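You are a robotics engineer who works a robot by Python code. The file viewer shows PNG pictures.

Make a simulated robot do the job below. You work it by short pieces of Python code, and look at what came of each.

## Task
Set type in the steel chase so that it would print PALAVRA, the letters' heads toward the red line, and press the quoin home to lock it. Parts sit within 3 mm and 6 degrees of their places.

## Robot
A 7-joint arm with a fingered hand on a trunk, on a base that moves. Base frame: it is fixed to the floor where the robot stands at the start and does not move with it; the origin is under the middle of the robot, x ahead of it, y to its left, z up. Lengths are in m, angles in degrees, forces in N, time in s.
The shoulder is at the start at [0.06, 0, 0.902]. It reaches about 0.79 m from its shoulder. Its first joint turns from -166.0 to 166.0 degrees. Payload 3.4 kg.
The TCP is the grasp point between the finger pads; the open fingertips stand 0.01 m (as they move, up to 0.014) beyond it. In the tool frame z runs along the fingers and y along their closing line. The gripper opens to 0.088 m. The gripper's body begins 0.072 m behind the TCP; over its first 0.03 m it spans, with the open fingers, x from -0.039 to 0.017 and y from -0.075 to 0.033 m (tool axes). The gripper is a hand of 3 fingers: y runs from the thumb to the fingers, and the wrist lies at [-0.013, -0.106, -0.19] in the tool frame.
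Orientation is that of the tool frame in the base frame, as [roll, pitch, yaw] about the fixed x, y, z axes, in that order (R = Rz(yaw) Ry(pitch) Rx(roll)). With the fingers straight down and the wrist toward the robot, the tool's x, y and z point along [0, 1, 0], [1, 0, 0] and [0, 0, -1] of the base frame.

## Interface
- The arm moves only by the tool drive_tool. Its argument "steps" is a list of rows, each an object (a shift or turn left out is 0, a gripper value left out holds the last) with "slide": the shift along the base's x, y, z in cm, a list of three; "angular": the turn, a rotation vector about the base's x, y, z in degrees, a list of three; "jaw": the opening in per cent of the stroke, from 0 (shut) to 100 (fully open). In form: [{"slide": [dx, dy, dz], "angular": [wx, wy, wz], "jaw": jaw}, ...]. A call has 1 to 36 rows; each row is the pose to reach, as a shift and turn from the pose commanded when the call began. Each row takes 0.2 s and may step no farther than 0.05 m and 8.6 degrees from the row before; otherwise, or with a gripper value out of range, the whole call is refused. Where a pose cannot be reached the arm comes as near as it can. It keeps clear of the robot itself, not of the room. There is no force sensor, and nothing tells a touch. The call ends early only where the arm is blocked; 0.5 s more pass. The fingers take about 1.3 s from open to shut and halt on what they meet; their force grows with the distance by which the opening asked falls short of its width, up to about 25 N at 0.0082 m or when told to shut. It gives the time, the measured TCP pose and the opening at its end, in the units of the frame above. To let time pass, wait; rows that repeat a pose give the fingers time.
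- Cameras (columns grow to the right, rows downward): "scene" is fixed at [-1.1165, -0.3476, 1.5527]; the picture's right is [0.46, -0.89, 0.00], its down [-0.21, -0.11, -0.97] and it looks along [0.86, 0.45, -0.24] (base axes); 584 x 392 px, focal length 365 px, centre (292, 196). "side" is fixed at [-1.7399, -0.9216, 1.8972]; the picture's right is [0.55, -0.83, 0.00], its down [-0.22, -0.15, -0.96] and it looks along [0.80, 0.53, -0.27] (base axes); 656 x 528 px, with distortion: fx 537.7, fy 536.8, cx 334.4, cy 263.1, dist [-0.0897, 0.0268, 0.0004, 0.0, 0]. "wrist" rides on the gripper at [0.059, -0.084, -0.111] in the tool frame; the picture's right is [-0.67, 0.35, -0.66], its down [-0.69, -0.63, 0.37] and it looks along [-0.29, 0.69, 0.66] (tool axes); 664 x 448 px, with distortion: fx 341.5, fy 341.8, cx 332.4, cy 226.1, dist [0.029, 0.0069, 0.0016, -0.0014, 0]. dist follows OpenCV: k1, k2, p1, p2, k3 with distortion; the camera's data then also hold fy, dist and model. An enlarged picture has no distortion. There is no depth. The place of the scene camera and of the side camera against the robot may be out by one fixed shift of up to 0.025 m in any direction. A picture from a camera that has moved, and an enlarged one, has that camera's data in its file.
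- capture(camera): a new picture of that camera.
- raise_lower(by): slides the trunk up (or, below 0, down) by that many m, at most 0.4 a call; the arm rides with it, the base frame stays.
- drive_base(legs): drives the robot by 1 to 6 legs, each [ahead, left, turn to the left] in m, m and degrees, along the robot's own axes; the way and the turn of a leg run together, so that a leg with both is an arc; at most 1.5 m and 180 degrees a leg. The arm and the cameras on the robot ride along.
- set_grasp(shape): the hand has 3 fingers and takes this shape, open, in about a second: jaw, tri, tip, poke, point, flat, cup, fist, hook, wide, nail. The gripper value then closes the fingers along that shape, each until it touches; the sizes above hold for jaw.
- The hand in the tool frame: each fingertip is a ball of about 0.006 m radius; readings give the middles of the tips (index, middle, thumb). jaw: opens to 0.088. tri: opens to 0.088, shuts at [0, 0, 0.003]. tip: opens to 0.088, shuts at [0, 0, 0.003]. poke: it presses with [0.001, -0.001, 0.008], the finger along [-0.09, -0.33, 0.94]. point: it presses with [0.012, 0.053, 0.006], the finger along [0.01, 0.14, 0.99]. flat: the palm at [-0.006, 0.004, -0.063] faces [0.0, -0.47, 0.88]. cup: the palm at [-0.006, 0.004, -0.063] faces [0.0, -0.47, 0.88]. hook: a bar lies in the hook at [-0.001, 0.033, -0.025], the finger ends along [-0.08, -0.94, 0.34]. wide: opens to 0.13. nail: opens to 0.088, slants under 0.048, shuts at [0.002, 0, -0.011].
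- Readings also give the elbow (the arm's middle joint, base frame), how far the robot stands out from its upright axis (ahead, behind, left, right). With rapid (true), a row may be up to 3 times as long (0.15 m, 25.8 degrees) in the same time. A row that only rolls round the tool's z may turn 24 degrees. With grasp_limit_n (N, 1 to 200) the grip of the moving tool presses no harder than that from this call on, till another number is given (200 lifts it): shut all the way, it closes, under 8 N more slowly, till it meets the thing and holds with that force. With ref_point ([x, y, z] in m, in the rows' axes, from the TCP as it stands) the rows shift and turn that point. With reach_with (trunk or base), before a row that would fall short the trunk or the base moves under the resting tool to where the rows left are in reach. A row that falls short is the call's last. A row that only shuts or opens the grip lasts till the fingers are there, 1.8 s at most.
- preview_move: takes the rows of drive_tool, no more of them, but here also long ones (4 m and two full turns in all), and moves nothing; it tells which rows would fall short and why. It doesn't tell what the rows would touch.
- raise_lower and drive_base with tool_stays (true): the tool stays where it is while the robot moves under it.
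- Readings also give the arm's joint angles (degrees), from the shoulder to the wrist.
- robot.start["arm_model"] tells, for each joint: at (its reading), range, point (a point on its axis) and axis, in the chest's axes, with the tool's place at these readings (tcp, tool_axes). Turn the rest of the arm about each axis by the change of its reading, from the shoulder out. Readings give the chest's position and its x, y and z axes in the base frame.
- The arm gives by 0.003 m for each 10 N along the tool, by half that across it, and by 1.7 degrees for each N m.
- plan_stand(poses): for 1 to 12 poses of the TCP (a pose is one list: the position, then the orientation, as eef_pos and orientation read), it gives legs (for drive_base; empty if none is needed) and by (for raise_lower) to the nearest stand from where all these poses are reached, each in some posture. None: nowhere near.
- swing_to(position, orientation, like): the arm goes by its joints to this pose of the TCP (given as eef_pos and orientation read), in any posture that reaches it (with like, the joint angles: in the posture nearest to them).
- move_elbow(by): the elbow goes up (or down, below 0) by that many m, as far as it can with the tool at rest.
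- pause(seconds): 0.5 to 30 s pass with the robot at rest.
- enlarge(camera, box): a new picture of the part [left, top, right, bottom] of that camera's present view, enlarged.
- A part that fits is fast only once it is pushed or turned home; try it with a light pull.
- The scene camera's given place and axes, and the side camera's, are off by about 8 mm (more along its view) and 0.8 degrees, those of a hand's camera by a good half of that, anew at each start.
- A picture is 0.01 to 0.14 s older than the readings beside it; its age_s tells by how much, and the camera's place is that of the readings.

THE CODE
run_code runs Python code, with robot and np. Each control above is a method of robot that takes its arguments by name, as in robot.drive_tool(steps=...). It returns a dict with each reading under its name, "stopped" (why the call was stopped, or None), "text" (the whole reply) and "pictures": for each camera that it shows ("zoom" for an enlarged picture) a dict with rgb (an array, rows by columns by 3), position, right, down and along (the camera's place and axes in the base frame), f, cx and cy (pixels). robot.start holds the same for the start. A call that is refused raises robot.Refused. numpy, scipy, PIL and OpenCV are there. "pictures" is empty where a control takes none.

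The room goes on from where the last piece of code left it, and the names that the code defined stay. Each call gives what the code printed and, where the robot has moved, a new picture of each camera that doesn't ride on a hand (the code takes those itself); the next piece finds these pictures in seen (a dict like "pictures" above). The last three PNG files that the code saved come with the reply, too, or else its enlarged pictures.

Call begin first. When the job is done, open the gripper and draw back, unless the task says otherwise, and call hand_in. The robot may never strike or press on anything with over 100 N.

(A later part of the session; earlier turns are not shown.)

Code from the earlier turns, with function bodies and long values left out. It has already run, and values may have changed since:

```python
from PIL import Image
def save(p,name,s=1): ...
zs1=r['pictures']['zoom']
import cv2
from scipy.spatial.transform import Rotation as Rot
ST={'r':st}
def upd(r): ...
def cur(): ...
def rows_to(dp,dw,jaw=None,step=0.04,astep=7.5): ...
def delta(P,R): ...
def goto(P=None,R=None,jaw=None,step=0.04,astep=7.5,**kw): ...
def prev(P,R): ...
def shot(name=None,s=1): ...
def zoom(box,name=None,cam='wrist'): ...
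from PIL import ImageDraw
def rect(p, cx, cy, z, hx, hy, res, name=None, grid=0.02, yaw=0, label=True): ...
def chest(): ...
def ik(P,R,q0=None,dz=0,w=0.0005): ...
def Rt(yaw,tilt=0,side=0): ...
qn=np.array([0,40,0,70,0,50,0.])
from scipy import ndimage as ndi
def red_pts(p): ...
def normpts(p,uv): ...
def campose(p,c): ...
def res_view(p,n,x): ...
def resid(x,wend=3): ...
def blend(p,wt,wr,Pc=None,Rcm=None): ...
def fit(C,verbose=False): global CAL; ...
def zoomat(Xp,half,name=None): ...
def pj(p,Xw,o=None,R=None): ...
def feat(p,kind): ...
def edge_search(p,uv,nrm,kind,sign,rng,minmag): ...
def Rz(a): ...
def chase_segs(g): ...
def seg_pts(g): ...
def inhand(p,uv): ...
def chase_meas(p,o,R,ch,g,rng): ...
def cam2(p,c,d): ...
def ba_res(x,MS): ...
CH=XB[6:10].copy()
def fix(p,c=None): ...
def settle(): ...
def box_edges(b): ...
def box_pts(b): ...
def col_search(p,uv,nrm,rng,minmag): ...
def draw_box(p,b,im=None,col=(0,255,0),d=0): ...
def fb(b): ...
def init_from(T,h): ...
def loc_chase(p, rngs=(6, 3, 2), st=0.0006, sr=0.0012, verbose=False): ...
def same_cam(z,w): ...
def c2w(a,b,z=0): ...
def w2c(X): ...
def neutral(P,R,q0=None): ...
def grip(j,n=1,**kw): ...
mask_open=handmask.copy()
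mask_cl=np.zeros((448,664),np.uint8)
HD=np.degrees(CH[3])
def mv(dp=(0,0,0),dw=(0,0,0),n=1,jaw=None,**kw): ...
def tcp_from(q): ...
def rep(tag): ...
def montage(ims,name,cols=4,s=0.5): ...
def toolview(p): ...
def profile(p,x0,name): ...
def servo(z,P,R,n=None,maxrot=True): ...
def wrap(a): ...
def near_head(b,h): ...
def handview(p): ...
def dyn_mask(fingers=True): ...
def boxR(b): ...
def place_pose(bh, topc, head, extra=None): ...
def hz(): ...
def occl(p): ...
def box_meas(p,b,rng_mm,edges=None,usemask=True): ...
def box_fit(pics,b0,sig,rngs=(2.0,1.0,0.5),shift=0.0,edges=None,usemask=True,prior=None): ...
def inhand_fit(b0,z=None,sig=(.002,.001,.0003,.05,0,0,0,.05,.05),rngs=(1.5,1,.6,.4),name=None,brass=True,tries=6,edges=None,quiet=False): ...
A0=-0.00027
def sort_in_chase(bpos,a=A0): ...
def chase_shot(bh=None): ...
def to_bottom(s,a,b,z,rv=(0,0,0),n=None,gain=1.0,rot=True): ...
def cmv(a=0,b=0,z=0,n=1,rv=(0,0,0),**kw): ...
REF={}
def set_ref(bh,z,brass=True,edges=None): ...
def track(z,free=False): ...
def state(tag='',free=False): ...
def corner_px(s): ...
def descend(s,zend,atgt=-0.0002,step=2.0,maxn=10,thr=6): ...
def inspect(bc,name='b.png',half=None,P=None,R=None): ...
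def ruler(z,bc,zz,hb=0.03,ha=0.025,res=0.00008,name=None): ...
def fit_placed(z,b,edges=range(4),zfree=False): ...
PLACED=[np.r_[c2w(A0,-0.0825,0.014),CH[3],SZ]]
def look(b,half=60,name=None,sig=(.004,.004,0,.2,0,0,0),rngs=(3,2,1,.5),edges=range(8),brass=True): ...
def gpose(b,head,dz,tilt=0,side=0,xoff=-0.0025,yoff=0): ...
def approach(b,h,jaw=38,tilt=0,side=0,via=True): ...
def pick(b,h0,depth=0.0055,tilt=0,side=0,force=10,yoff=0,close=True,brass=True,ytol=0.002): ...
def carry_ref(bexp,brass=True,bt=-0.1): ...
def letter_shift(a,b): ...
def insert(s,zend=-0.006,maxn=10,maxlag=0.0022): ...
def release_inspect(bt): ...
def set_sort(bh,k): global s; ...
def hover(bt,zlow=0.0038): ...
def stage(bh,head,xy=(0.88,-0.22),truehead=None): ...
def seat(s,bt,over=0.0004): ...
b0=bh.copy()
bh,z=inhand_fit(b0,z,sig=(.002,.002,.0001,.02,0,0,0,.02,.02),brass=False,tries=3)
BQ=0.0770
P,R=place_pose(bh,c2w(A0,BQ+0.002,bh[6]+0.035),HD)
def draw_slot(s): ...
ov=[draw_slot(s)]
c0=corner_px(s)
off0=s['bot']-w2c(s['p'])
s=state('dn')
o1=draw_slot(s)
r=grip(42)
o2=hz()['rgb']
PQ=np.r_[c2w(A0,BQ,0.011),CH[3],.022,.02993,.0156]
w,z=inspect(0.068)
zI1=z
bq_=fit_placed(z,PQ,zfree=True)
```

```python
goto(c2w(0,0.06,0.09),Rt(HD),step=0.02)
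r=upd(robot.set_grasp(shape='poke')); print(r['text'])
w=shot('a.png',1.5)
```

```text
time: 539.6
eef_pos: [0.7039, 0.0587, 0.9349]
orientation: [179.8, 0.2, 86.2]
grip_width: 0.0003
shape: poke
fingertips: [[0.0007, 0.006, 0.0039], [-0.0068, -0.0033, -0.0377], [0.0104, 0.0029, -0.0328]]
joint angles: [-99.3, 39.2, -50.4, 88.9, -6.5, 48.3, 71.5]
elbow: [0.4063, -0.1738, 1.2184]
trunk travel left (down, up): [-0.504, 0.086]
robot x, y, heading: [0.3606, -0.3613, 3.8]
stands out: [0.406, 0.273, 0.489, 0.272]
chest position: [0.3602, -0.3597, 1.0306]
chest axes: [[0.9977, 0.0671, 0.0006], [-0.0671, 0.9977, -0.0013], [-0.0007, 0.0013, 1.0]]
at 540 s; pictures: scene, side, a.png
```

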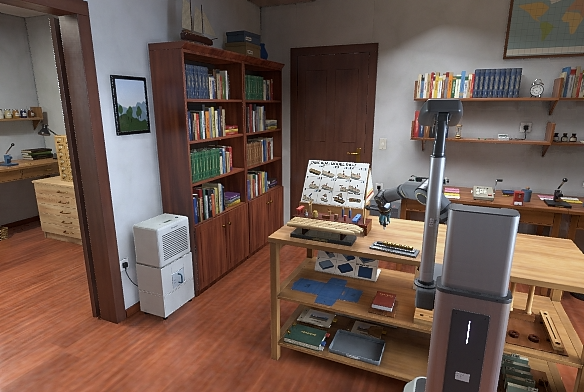

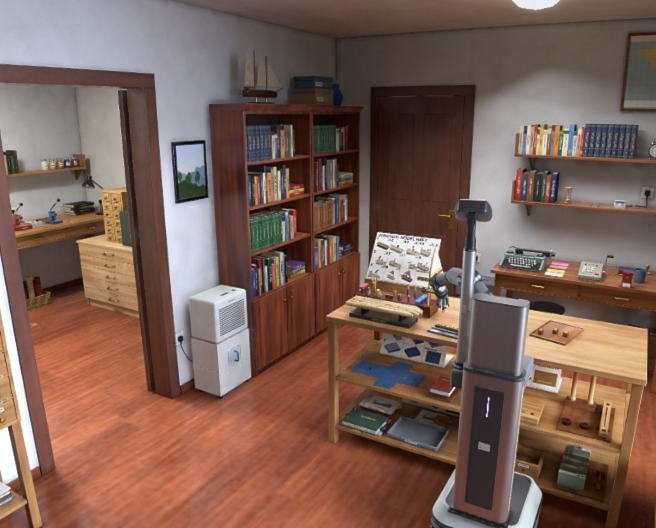

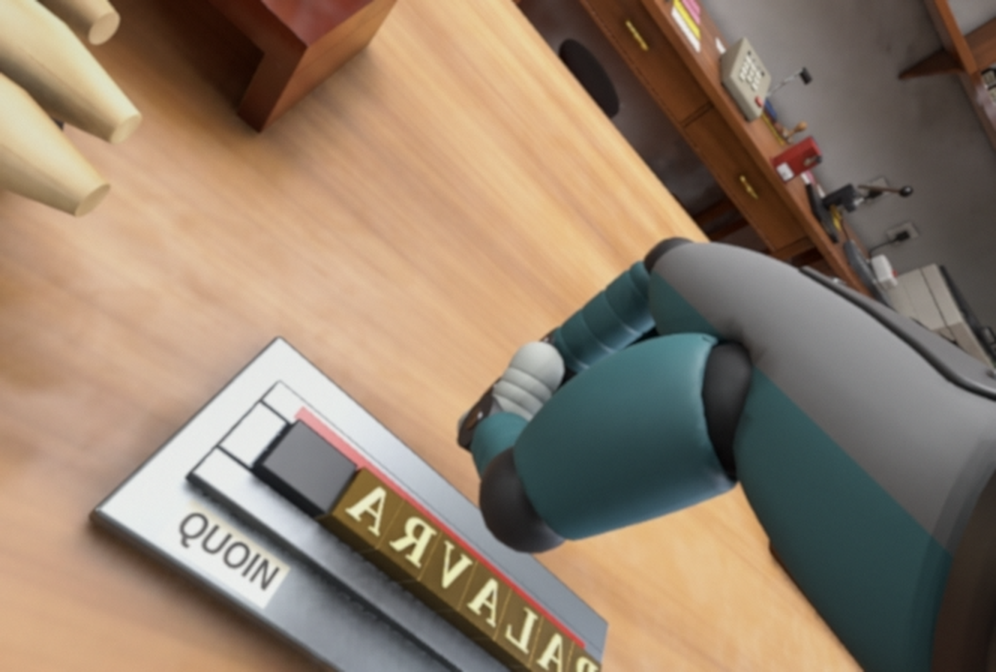

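```python
mask_pk=np.zeros((448,664),np.uint8)
cv2.fillPoly(mask_pk,[np.array([(298,285),(335,228),(375,200),(430,152),(520,158),(664,225),(664,448),(545,448),(492,338),(440,362),(370,376),(330,370),(312,325)],np.int32)],1)
def chase_shot2():
    w=fix(shot()); m=mask_pk.copy()
    for b in PLACED:
        uv=pj(w,box_edges(b)[0]); cv2.fillConvexPoly(m,cv2.convexHull(uv.astype(np.int32)),1)
    w['mask']=ndi.binary_dilation(m,iterations=3).astype(np.uint8); return loc_chase(w)
def front_view(z,name=None):
    # picture of the vertical plane through the near faces of the parts
    Rm=np.array([[0,0,1],[0,1,0],[-1,0,0.]])@Rz(CH[3]).T
    q=dict(z,position=Rm@(z['position']-c2w(A0-0.011,0,0)),right=Rm@z['right'],down=Rm@z['down'],along=Rm@z['along'])
    res=0.00007; im=rect(q,0.007,0.068,0,0.012,0.035,res); I=Image.fromarray(np.clip((im/255.)**0.7*255,0,255).astype(np.uint8)); d=ImageDraw.Draw(I)
    for k in range(-4,19):
        i=(0.019-k/1000)/res; d.line([(0,i),(14 if k%2==0 else 7,i)],fill=(0,255,255)); d.line([(570,i),(578,i)],fill=(0,255,255))
        if k%2==0:d.text((16,i-5),str(k),fill=(0,255,255))
    if name: I.save(name)
    return np.array(I)
PV_=c2w(-0.075,0.02,0.05)
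print(prev(PV_,Rt(HD)))
goto(PV_,Rt(HD),step=0.02); settle(); w=chase_shot2(); z=same_cam(zoomat(c2w(0,0.068,0.008),50),w); print(w['d'],w['nok']); fv0=front_view(z,'b.png'); save(z,'a.png')
```

```text
every row is in reach
fingertips at the last pose, as now bent (base frame): [[0.634, 0.028, 0.889], [0.624, 0.021, 0.931], [0.63, 0.037, 0.926]]
STOPPED stopped in row 5: the arm was blocked (arm near the robot's body); the commanded pose is now the measured one
off by [-0.041  -0.0193 -0.02  ] [ 0.127   0.3923 -0.2157] time: 540.9
eef_pos: [0.6681, 0.0445, 0.9135]
orientation: [179.6, 0.1, 86.2]
grip_width: 0.0003
shape: poke
fingertips: [[0.0022, -0.0009, 0.0016], [-0.0077, -0.0027, -0.0394], [0.0051, -0.0033, -0.0353]]
joint angles: [-107.6, 36.3, -52.5, 98.8, -10.1, 44.9, 78.5]
elbow: [0.3839, -0.1885, 1.2287]

[ 0.0004  0.     -0.     -0.0018  0.0006  0.0028] [ 0  0  6  0  0 30 13 24 16  4]
at 541 s; pictures: scene, side, b.png, a.png
```

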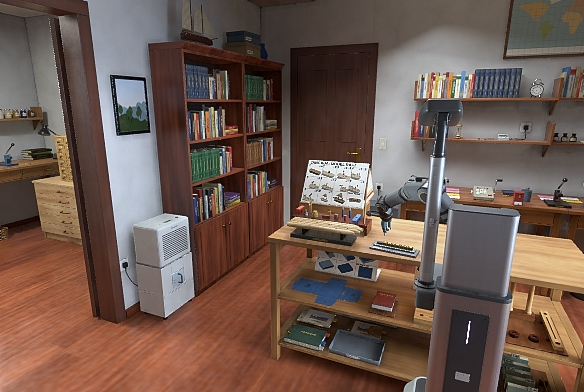

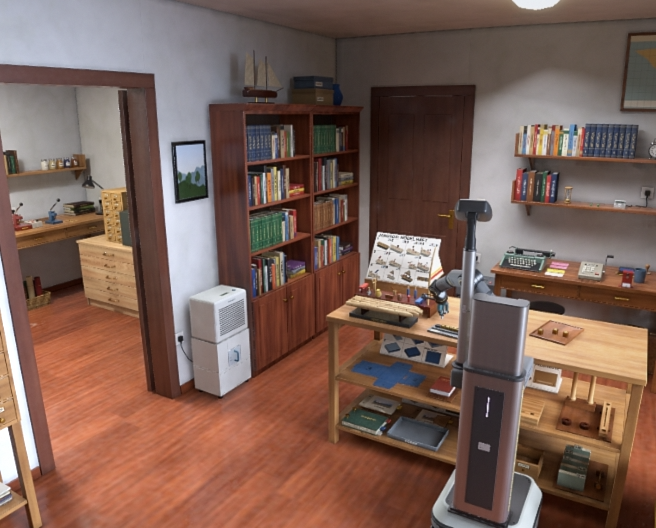

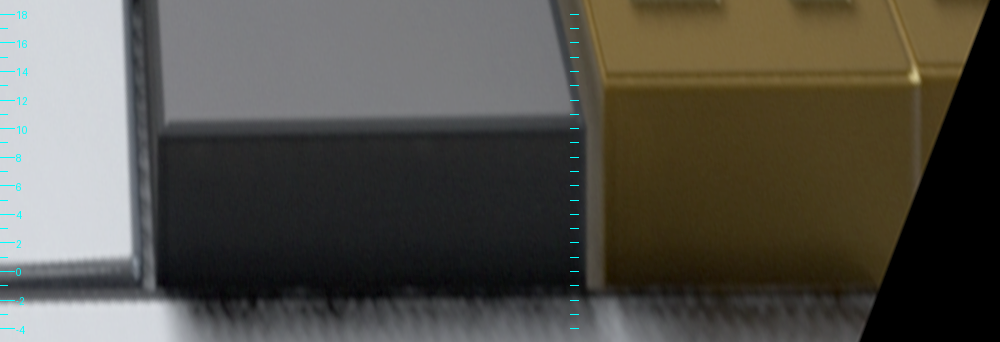

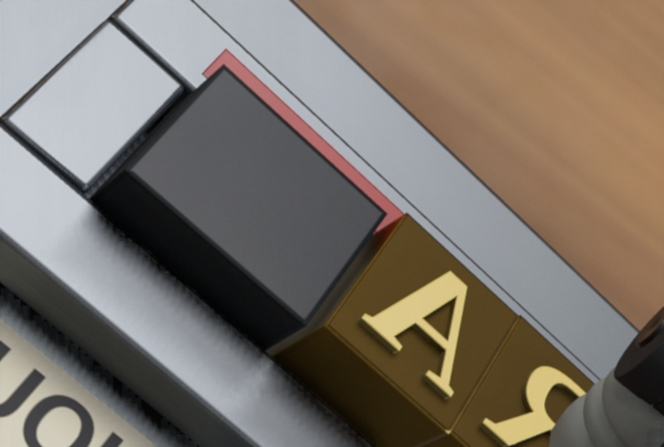

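```python
goto(c2w(0.03,0.03,0.12),Rt(HD),step=0.02)
r=upd(robot.drive_base(legs=[[-0.05,0.2,0]],tool_stays=True)); print(r['text'])
TIP=np.array([0.0018,-0.0008,0.002])
def poke_pose(h,tilt=12,side=3):
    R=Rt(HD,tilt,side); return c2w(A0,0.0775,0.0105+0.006+h)-R@TIP,R
print(ik(*poke_pose(0),qn)); print(prev(*poke_pose(0.03)))
```

```text
time: 547.9
eef_pos: [0.7315, 0.0292, 0.9643]
orientation: [-179.8, 0.1, 86.3]
grip_width: 0.0003
shape: poke
fingertips: [[0.0022, -0.0009, 0.0016], [-0.0077, -0.0027, -0.0394], [0.0051, -0.0033, -0.0353]]
joint angles: [-100.5, 6.9, -72.9, 119.9, -29.4, 31.2, 59.0]
elbow: [0.3785, -0.1143, 1.2897]
trunk travel left (down, up): [-0.504, 0.086]
robot x, y, heading: [0.2965, -0.1694, 4.1]
stands out: [0.483, 0.272, 0.274, 0.263]
chest position: [0.2968, -0.1656, 1.0306]
chest axes: [[0.9975, 0.0705, 0.0004], [-0.0705, 0.9975, -0.0008], [-0.0004, 0.0008, 1.0]]
(array([ -21.1,   18.7,   23.5,  130.6, -100.3,   40.9,  138.1]), np.float64(0.0), np.float64(0.0), array([ 0.454, -0.102,  1.268]))
every row is in reach
fingertips at the last pose, as now bent (base frame): [[0.705, 0.077, 0.889], [0.694, 0.066, 0.929], [0.696, 0.079, 0.925]]
at 548 s; pictures: scene, side
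```

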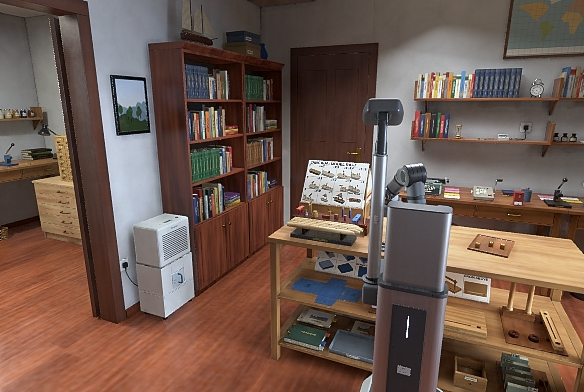

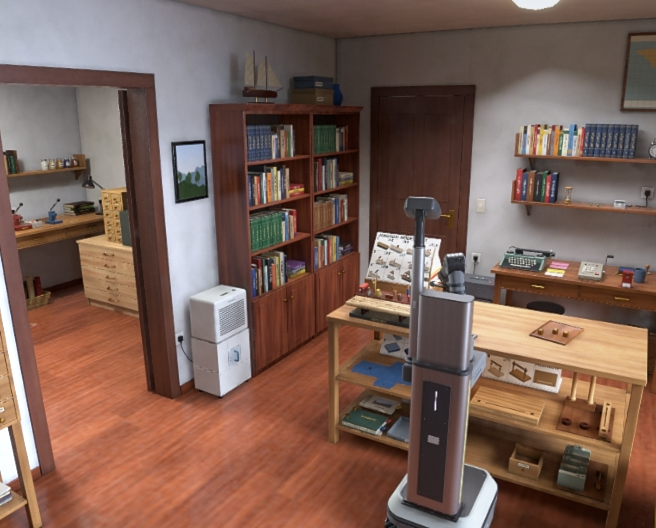

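```python
r=upd(robot.drive_base(legs=[[-0.10,0.03,0]],tool_stays=True)); print(r['joint angles'],r['elbow'],r['robot x, y, heading'])
P,R=poke_pose(0.03); print(prev(P,R)); r=goto(P,R,step=0.02); settle(); print(r['joint angles'],r['elbow'])
def pk_state(tag=''):
    w=chase_shot2(); p,R=tcp_from(w); t=np.array(ST['r']['fingertips'][0]); Pr,Rr=cur()
    print(tag,'tip(vis)',(w2c(p+R@t)*1000).round(1),'tcp read',(w2c(Pr)*1000).round(1),'tip in tool',t*1000,'rot',Rot.from_matrix(Rr@poke_pose(0)[1].T).as_rotvec(degrees=True).round(1),'d',(w['d'][:3]*1000).round(1),w['nok'].sum())
    return w
w=pk_state('30'); servo(w,*poke_pose(0.012)); settle(); w=pk_state('12')
z=same_cam(zoomat(c2w(0,0.075,0.012),60),w)
im=draw_box(z,np.r_[c2w(A0,0.0775,0.0105),CH[3],.022,.02993,.0105]); montage([im,w['rgb']],'a.png',2,1)
```

```text
[-57.4, 24.0, -46.0, 99.7, 2.7, 29.3, 25.0] [0.34, -0.0404, 1.2602] [0.1971, -0.1442, 3.9]
every row is in reach
fingertips at the last pose, as now bent (base frame): [[0.705, 0.078, 0.89], [0.694, 0.067, 0.929], [0.696, 0.08, 0.926]]
[-79.7, 37.6, -58.9, 114.9, 1.8, 3.5, 45.6] [0.3004, 0.0296, 1.2276]
30 tip(vis) [-1.6 80.1 46.5] tcp read [-0.3 77.7 48.5] tip in tool [ 2.2 -0.9  1.6] rot [-0.1  0.   0.1] d [-0.2  0.2  0. ] 42
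12 tip(vis) [-0.1 77.9 27.9] tcp read [ 0.2 74.7 29.5] tip in tool [ 2.2 -0.9  1.6] rot [-0.1  0.   0.1] d [0.9 0.8 0.4] 41
at 554 s; pictures: scene, side, a.png
```

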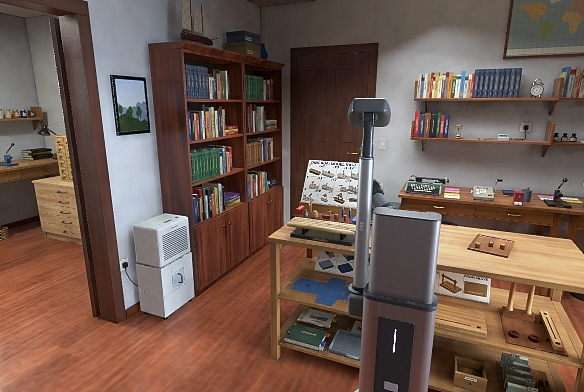

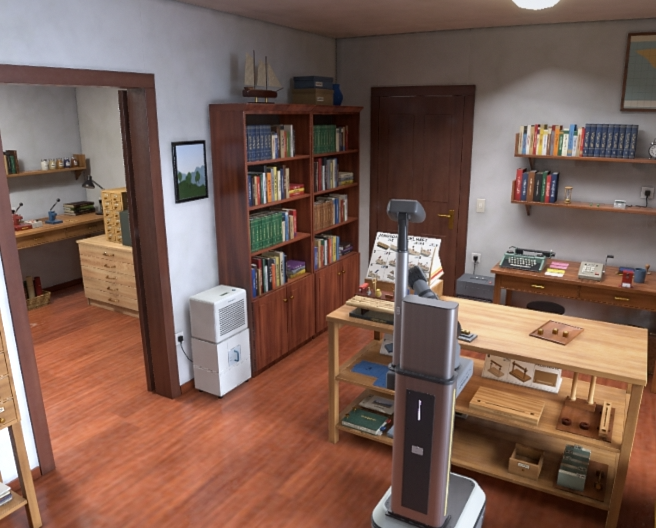

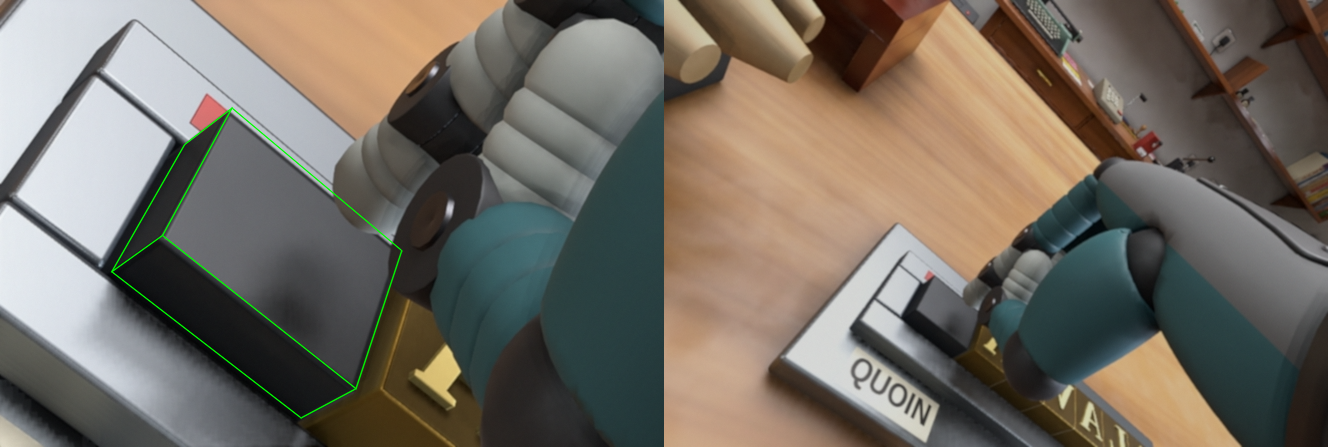

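```python
z0=cur()[0][2]; cmd=0; ov=[]
for dz in (-9,-2.5,-2,-2,-2,-2,-2,-2):
    r=cmv(z=dz,n=2 if dz<-3 else 1); cmd+=dz; settle(); lag=(cur()[0][2]-z0)*1000-cmd
    w=pk_state('cmd %.1f lag %.1f'%(cmd,lag)); ov.append(hz()['rgb'])
    if r.get('stopped') or lag>7.5: break
print(ST['r']['joint angles'])
montage(ov[1:2]+ov[-3:],'a.png',2,1)
```

```text
cmd -9.0 lag 0.4 tip(vis) [ 0.7 77.3 18.8] tcp read [ 1.  74.7 20.9] tip in tool [ 2.2 -0.9  1.6] rot [-0.1  0.   0.1] d [ 0.3 -0.1 -0.1] 43
cmd -11.5 lag 0.3 tip(vis) [ 2.4 76.9 15.1] tcp read [ 2.9 72.9 18.3] tip in tool [ 2.2 -0.9  1.6] rot [-0.1  0.   0.1] d [ 0.8  0.5 -1.5] 42
cmd -13.5 lag 2.4 tip(vis) [ 2.4 78.1 16.3] tcp read [ 1.1 74.6 18.4] tip in tool [2.2 0.8 2.5] rot [-0.  -0.1  0.1] d [ 0.4  0.4 -0.2] 41
cmd -15.5 lag 4.5 tip(vis) [ 0.9 78.1 17. ] tcp read [ 0.5 74.8 18.5] tip in tool [2.2 0.  1.3] rot [ 0.1 -0.3  0.2] d [ 0.4  0.6 -0.3] 42
cmd -17.5 lag 6.6 tip(vis) [ 1.7 77.2 16.7] tcp read [ 0.7 74.8 18.6] tip in tool [1.4 0.5 1.9] rot [ 0.2 -0.3  0.2] d [ 0.4  0.5 -0.3] 41
cmd -19.5 lag 8.6 tip(vis) [ 1.8 77.2 16.7] tcp read [ 0.8 74.7 18.6] tip in tool [1.4 0.5 1.9] rot [ 0.4 -0.5  0.2] d [0.4 0.7 0.1] 40
[-75.9, 41.8, -54.7, 115.0, 3.5, -1.5, 46.7]
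at 561 s; pictures: scene, side, a.png
```

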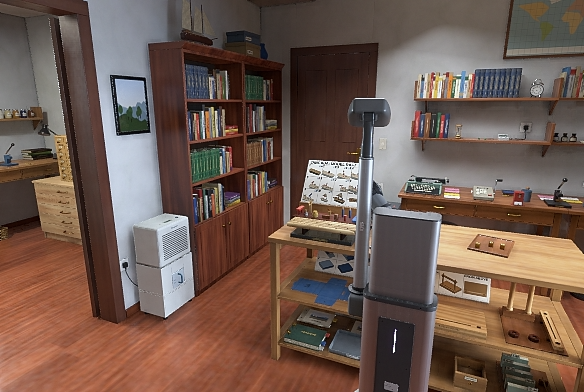

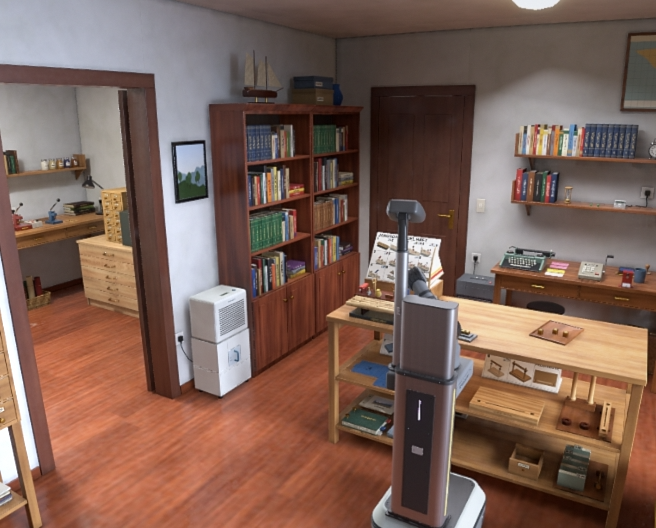

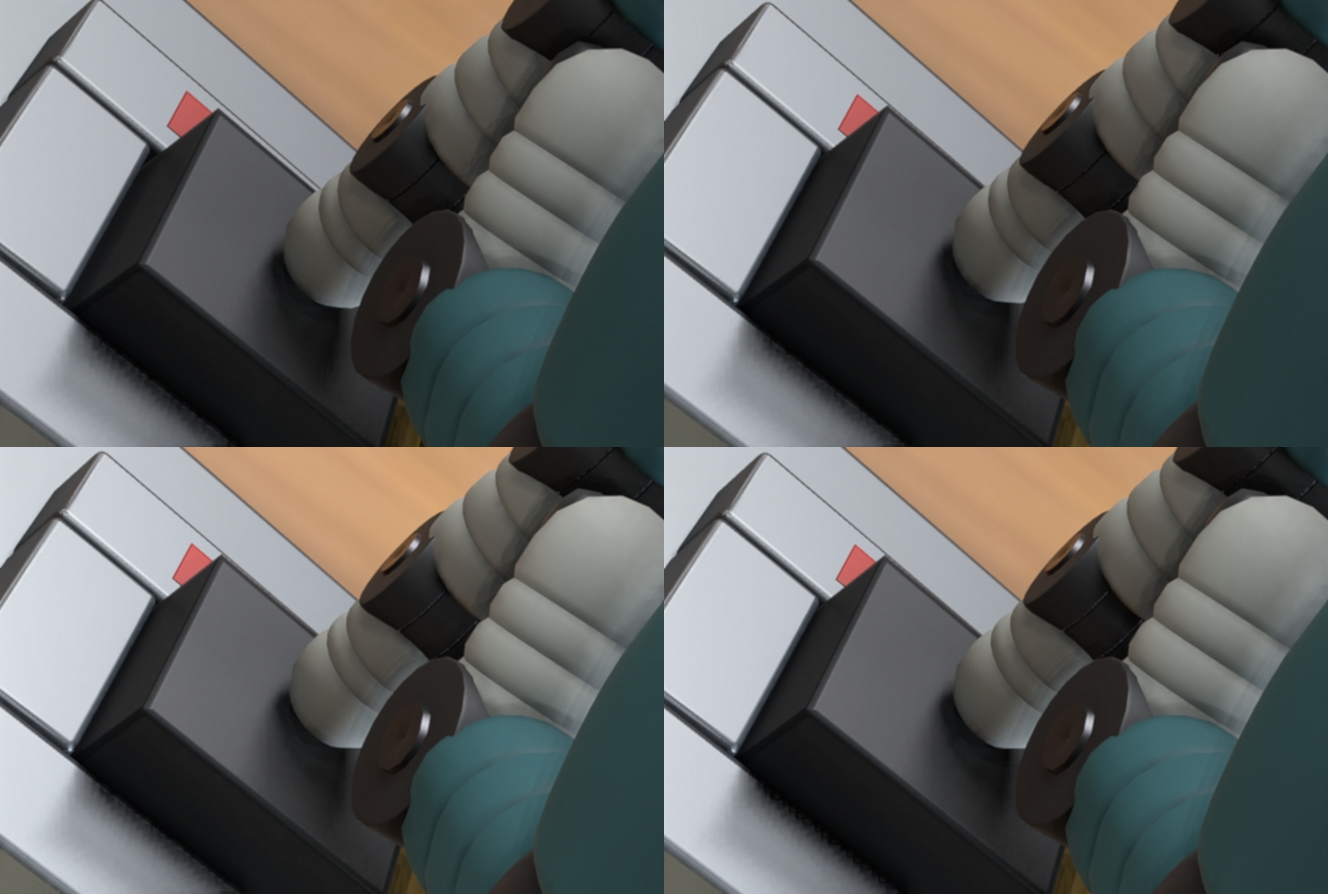

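```python
upd(robot.pause(seconds=1.0))
cmv(z=12,n=3); cmv(z=45,n=3)
w,z=inspect(0.068); 
w=chase_shot2(); z=same_cam(z,w)
i0=ruler(zI1,0.068,0.0,hb=0.04); i1=ruler(z,0.068,0.0,hb=0.04)
montage([i0,i1],'a.png',1,1); print(w2c(zI1['position'])*1000,w2c(z['position'])*1000)
goto(c2w(-0.036,0.042,0.07),Rt(HD),step=0.02); settle(); w=chase_shot2(); z=same_cam(zoomat(c2w(0,0.068,0.008),50),w); fv1=front_view(z); montage([fv0,fv1],'b.png',1,1)
print(ST['r']['joint angles'])
```

```text
[-80.3187  80.239  209.0375] [-83.2939  81.7434 212.5121]
[-71.4, 20.1, -50.9, 116.8, -13.1, 19.4, 45.9]
at 569 s; pictures: scene, side, a.png, b.png
```

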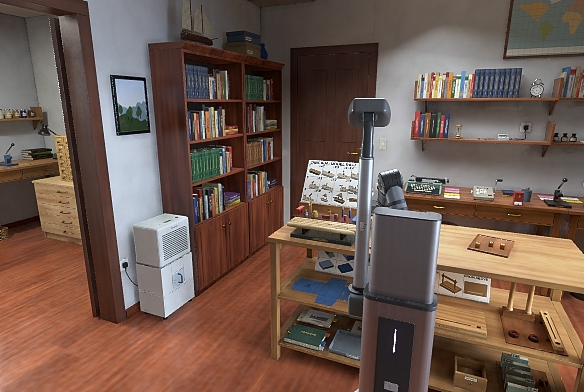

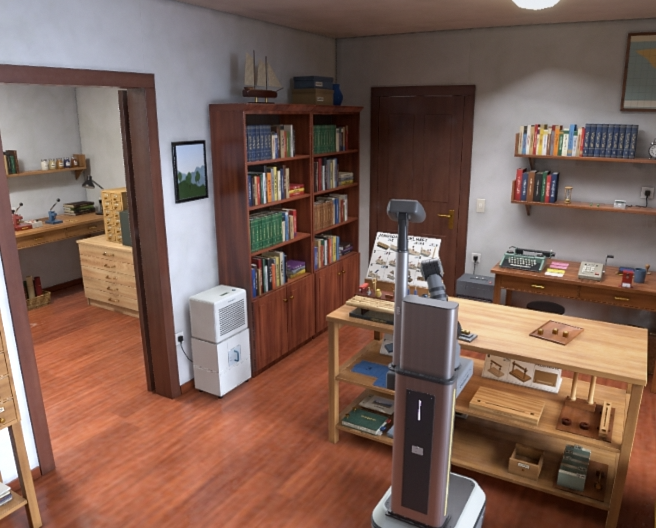

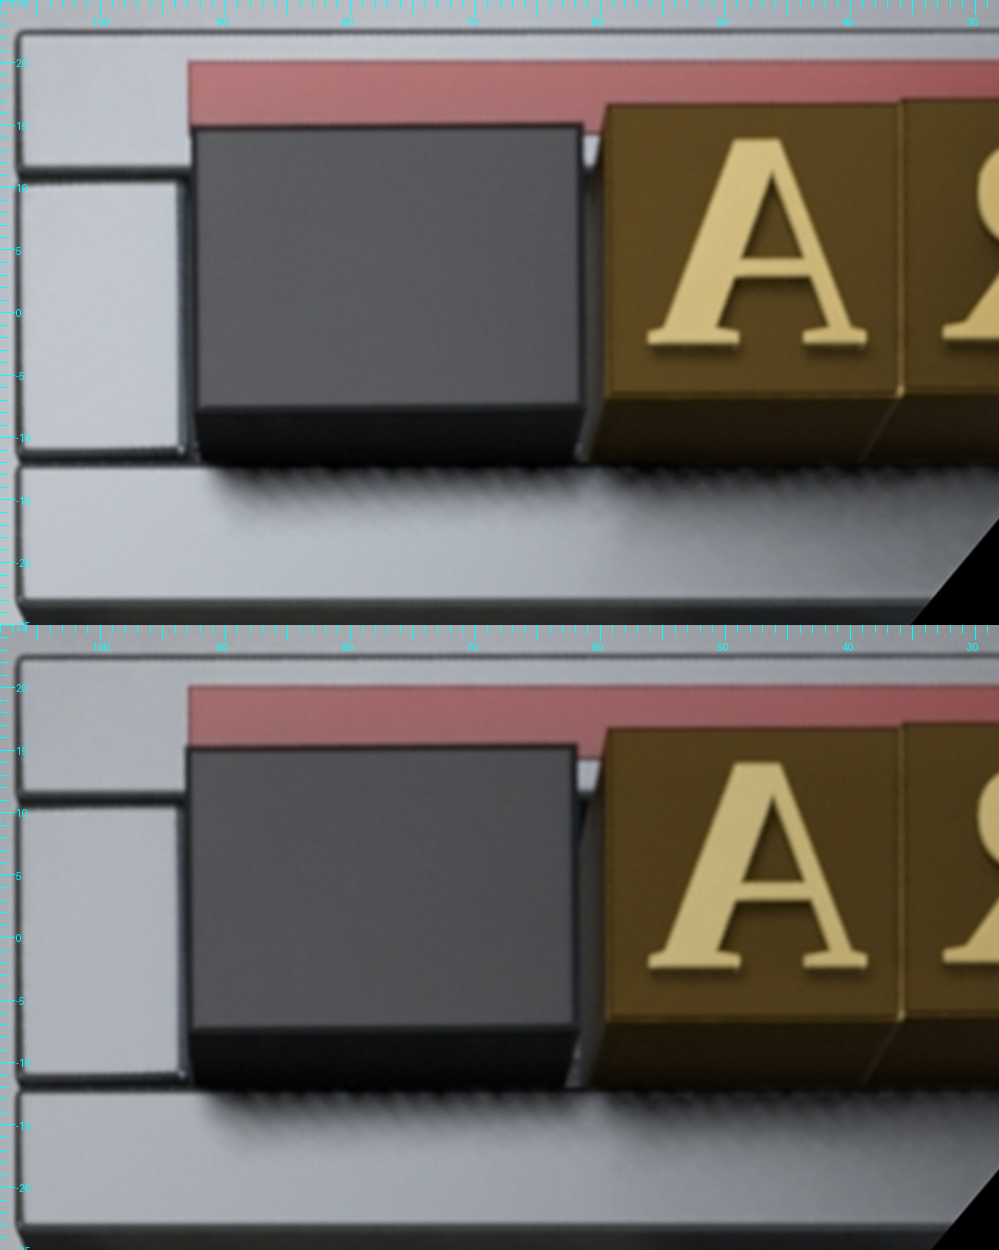

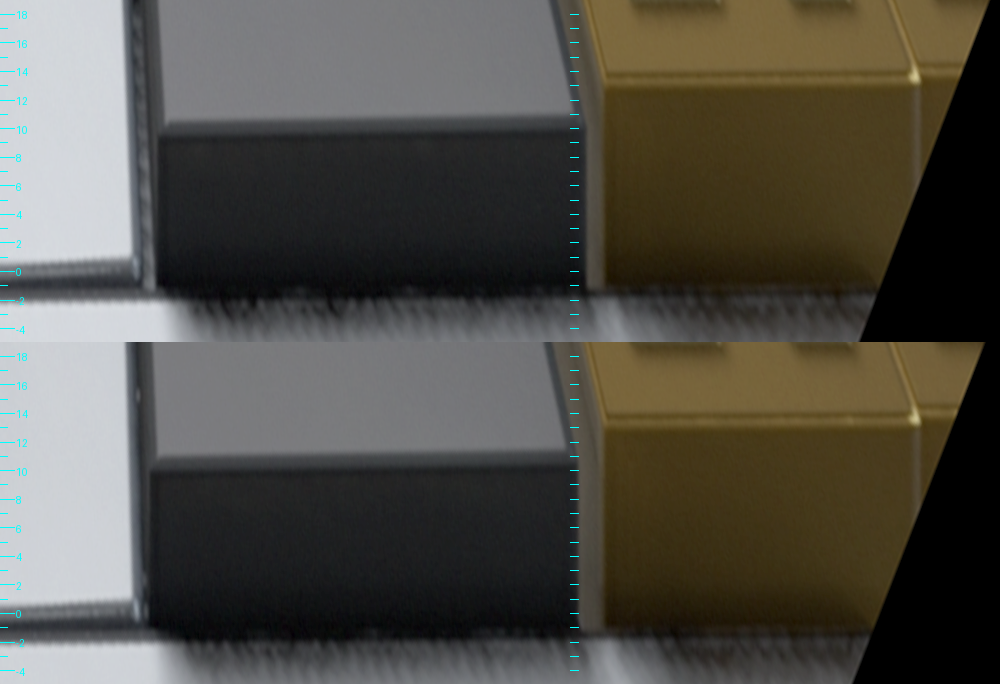

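```python
goto(c2w(0.0,0.06,0.09),Rt(HD),step=0.02)
r=upd(robot.set_grasp(shape='jaw')); grip(38)
PQ=np.r_[c2w(A0,0.0777,0.0105),CH[3],.022,.02993,.0105]; PLACED[-1]=PQ
goto(*gpose(PQ,HD,0.02),step=0.02); settle()
def jstate(tag=''):
    w=chase_shot(); p,R=tcp_from(w); print(tag,'tcp vis',(w2c(p)*1000).round(1),'read',(w2c(cur()[0])*1000).round(1),ST['r']['grip_width'],ST['r']['fingertips']); return w
w=jstate('20'); servo(w,*gpose(PQ,HD,0.004)); settle(); w=jstate('4')
for k in range(3):
    P,R=gpose(PQ,HD,-0.003); servo(w,P,R); settle(); w=jstate('-3')
    e=P-tcp_from(w)[0]
    if np.abs(e).max()<0.001: break
z0=hz()
r=grip(0,grasp_limit_n=4); settle(); w1=jstate('shut'); z1=hz()
cmv(z=3,n=2); settle(); w2=jstate('pull'); z2=hz()
ims=[]
for z_,w_ in ((z0,w),(z1,w1),(z2,w2)):
    ims.append(draw_box(same_cam(z_,w_),PQ))
montage(ims,'a.png',2,1)
```

```text
off by [ 0.0017 -0.0029  0.0006] [ 0.399  -0.028  -0.0153] time: 573.8
eef_pos: [0.7042, 0.0829, 0.8764]
orientation: [180.0, 0.4, 86.0]
grip_width: 0.0335
shape: jaw
fingertips: [[0.0055, 0.0224, 0.0029], [-0.0091, 0.0217, 0.0026], [0.0003, -0.0227, 0.0021]]
joint angles: [-61.5, 33.9, -40.6, 104.0, -4.8, 19.3, 43.8]
elbow: [0.3439, 0.0087, 1.2319]
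joints 
20 tcp vis [-0.8 83.2 31.8] read [-2.3 83.  32.9] 0.0335 [[0.0055, 0.0224, 0.0029], [-0.0091, 0.0217, 0.0026], [0.0003, -0.0227, 0.0021]]
4 tcp vis [ 0.7 79.7 17.2] read [-0.6 79.2 17.9] 0.0335 [[0.0055, 0.0224, 0.0029], [-0.0091, 0.0217, 0.0026], [0.0003, -0.0227, 0.0021]]
-3 tcp vis [-0.2 80.  10.9] read [-0.  79.7 12.2] 0.0335 [[0.0055, 0.0224, 0.0029], [-0.0091, 0.0217, 0.0026], [0.0003, -0.0227, 0.0021]]
shut tcp vis [ 0.8 79.6 10.4] read [-0.  79.4 10.8] 0.017 [[0.005, 0.0149, 0.0041], [-0.0095, 0.0148, 0.0037], [-0.0004, -0.0161, 0.0031]]
pull tcp vis [ 0.7 79.8 12.1] read [-0.4 78.6 13.3] 0.0166 [[0.005, 0.0138, 0.0042], [-0.0095, 0.0148, 0.0037], [-0.0004, -0.0161, 0.0031]]
at 580 s; pictures: scene, side, a.png
```

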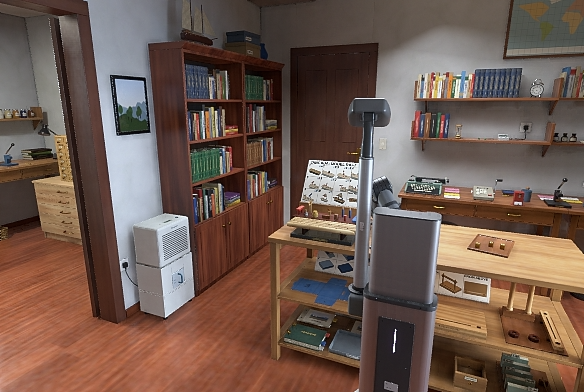

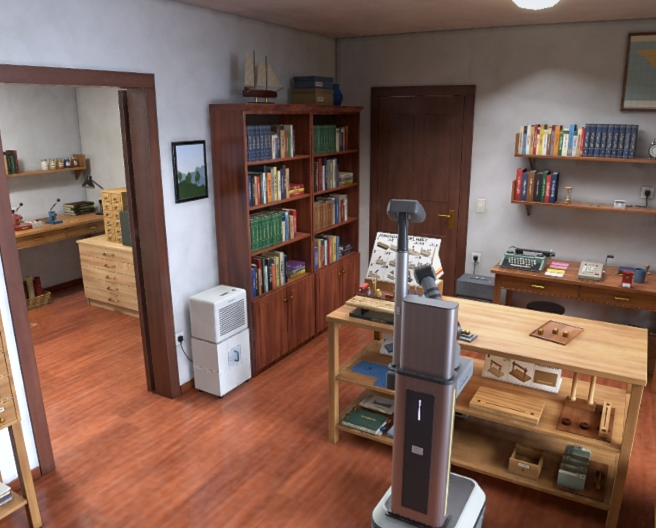

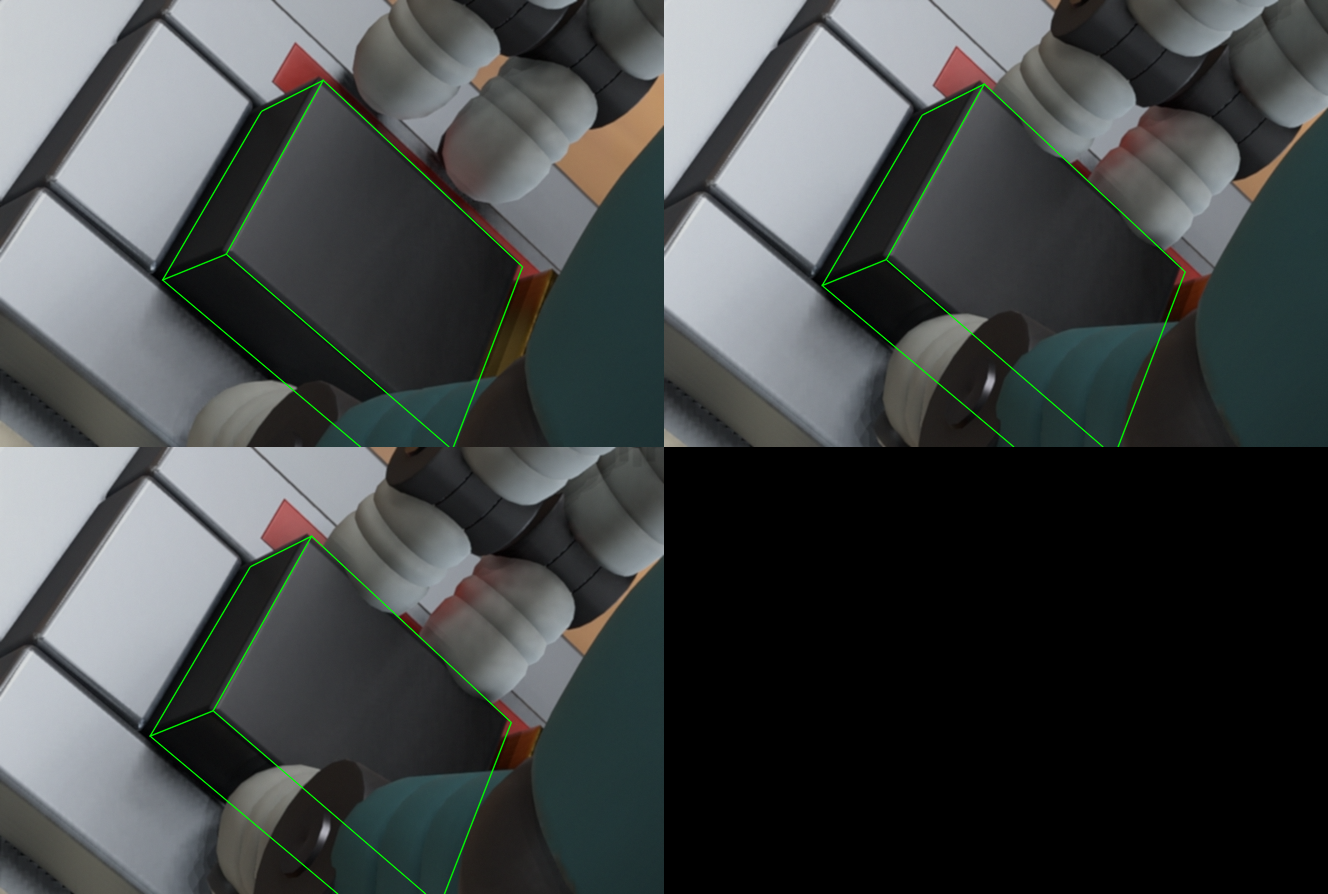

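```python
cmv(z=2,n=1); settle(); w3=jstate('pull2'); z3=hz()
r=grip(45,grasp_limit_n=200); settle(); w4=jstate('open'); z4=hz()
montage([draw_box(same_cam(z2,w2),PQ),draw_box(same_cam(z3,w3),PQ),draw_box(same_cam(z4,w4),PQ)],'a.png',2,1)
cmv(z=50,n=4); grip(100)
goto(c2w(-0.012,-0.05,0.15),Rt(HD+15,-12),step=0.02,astep=5); settle()
mask_cl_=mask_cl; mask_cl=mask_open; w=chase_shot(); mask_cl=mask_cl_
z=same_cam(zoomat(c2w(0,0.0,0.012),135),w); ruler(z,0.0,0.014,hb=0.125,ha=0.05,res=0.00018,name='b.png'); print(w['d'],w['nok'])
```

```text
pull2 tcp vis [ 0.9 80.1 16.5] read [ 0.2 79.5 17. ] 0.0178 [[0.0055, 0.0115, 0.0019], [-0.0098, 0.0127, 0.0032], [0.0002, -0.0124, 0.0006]]
open tcp vis [-1.  80.5 16.3] read [-1.1 79.9 17.7] 0.0393 [[0.0048, 0.0258, 0.0036], [-0.0099, 0.0261, 0.0041], [0.0001, -0.0273, 0.0018]]
off by [0.0013 0.0022 0.0017] [ 0.2752  0.1558 -0.2156] time: 592.0
eef_pos: [0.6838, -0.0513, 0.9918]
orientation: [-168.1, 0.3, 101.2]
grip_width: 0.0818
shape: jaw
fingertips: [[0.0054, 0.0482, 0.0027], [-0.0088, 0.051, 0.003], [0.0, -0.05, 0.0011]]
joint angles: [-33.8, 9.9, -30.9, 103.2, 8.8, 43.4, -7.8]
elbow: [0.3246, -0.1078, 1.2822]
joints allow
[-0.0005  0.0004  0.0005  0.0005  0.0001  0.0001] [30  0  4  1  0 30 30 30 16  0]
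at 593 s; pictures: scene, side, a.png, b.png
```

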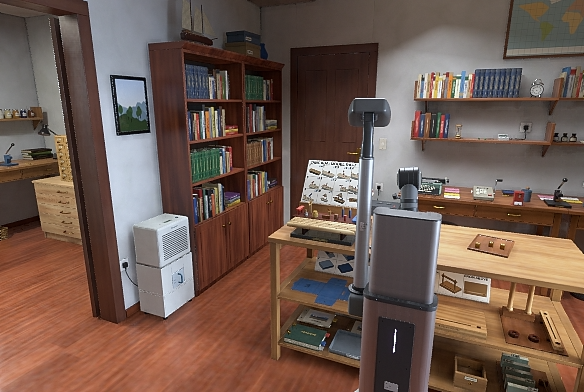

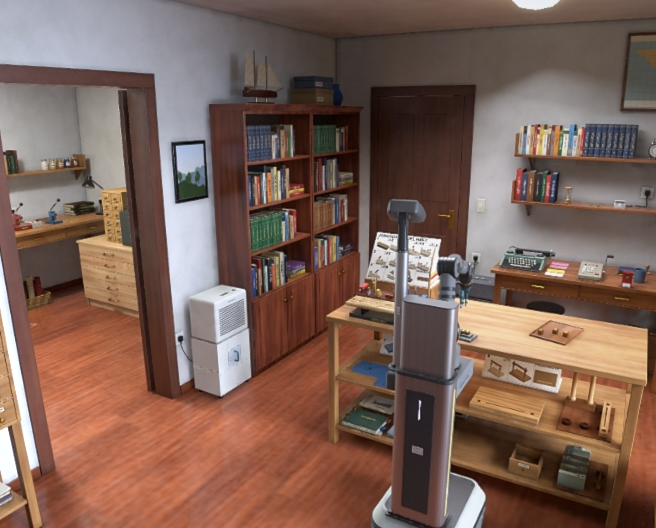

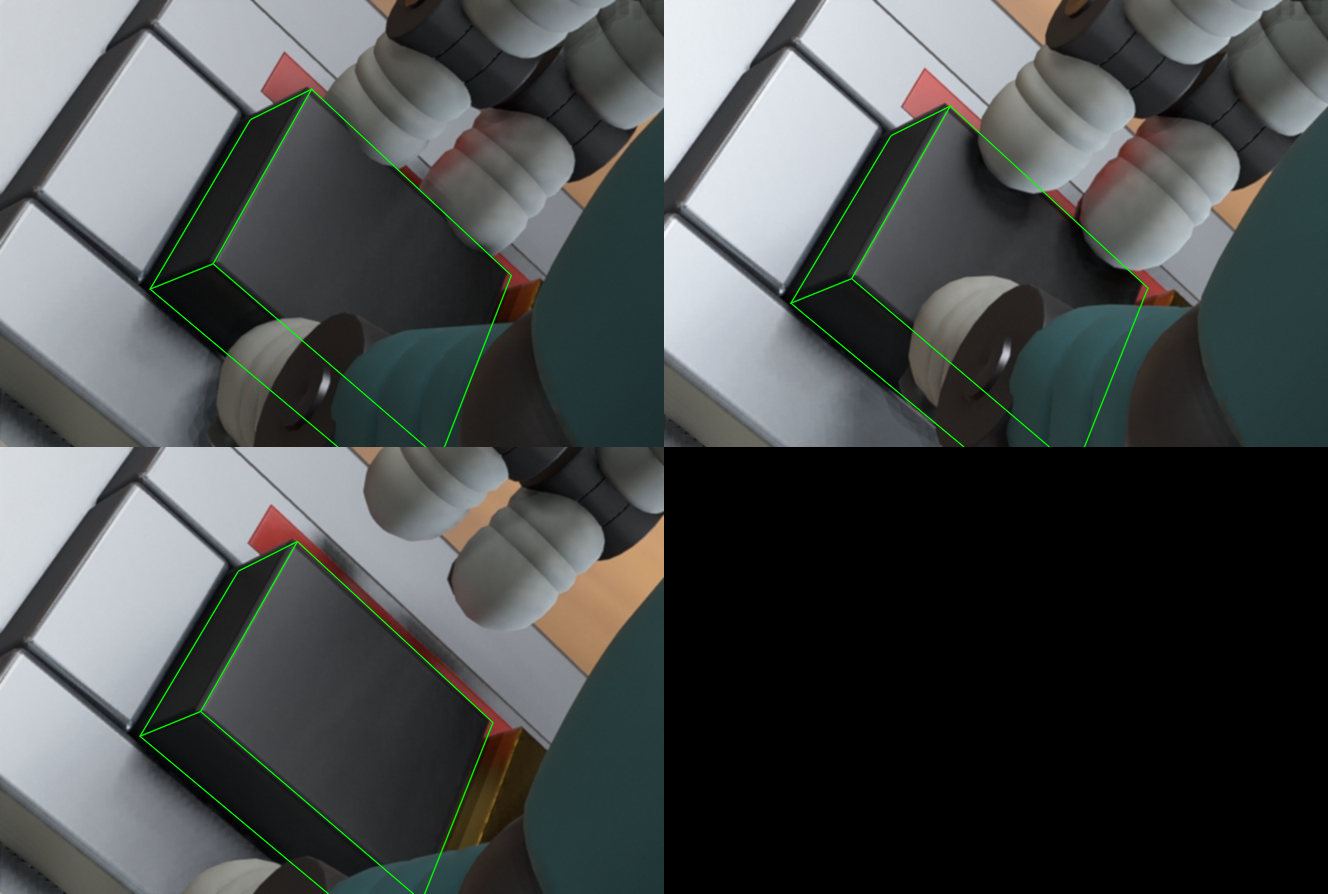

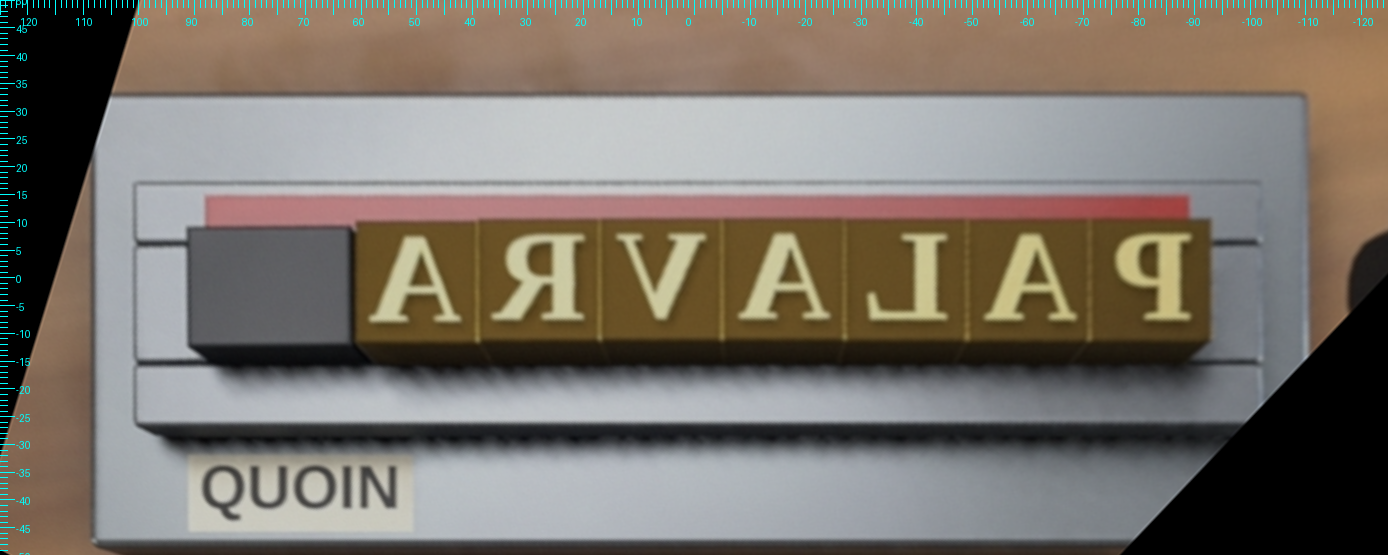

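```python
r=goto([0.62,-0.12,1.06],Rt(0),step=0.03); print(r['eef_pos'],r['grip_width'],r['stopped'])
za=robot.enlarge(camera='side',box=[520,310,600,355])['pictures']['zoom']
montage([zs1['rgb'],za['rgb']],'a.png',2,1)
zb=robot.enlarge(camera='side',box=[330,220,620,400])['pictures']['zoom']; save(zb,'b.png')
shot('c.png',1.5); 
```

```text
[0.6216, -0.1213, 1.0593] 0.0818 None
at 598 s; pictures: scene, side, a.png, b.png, c.png
```

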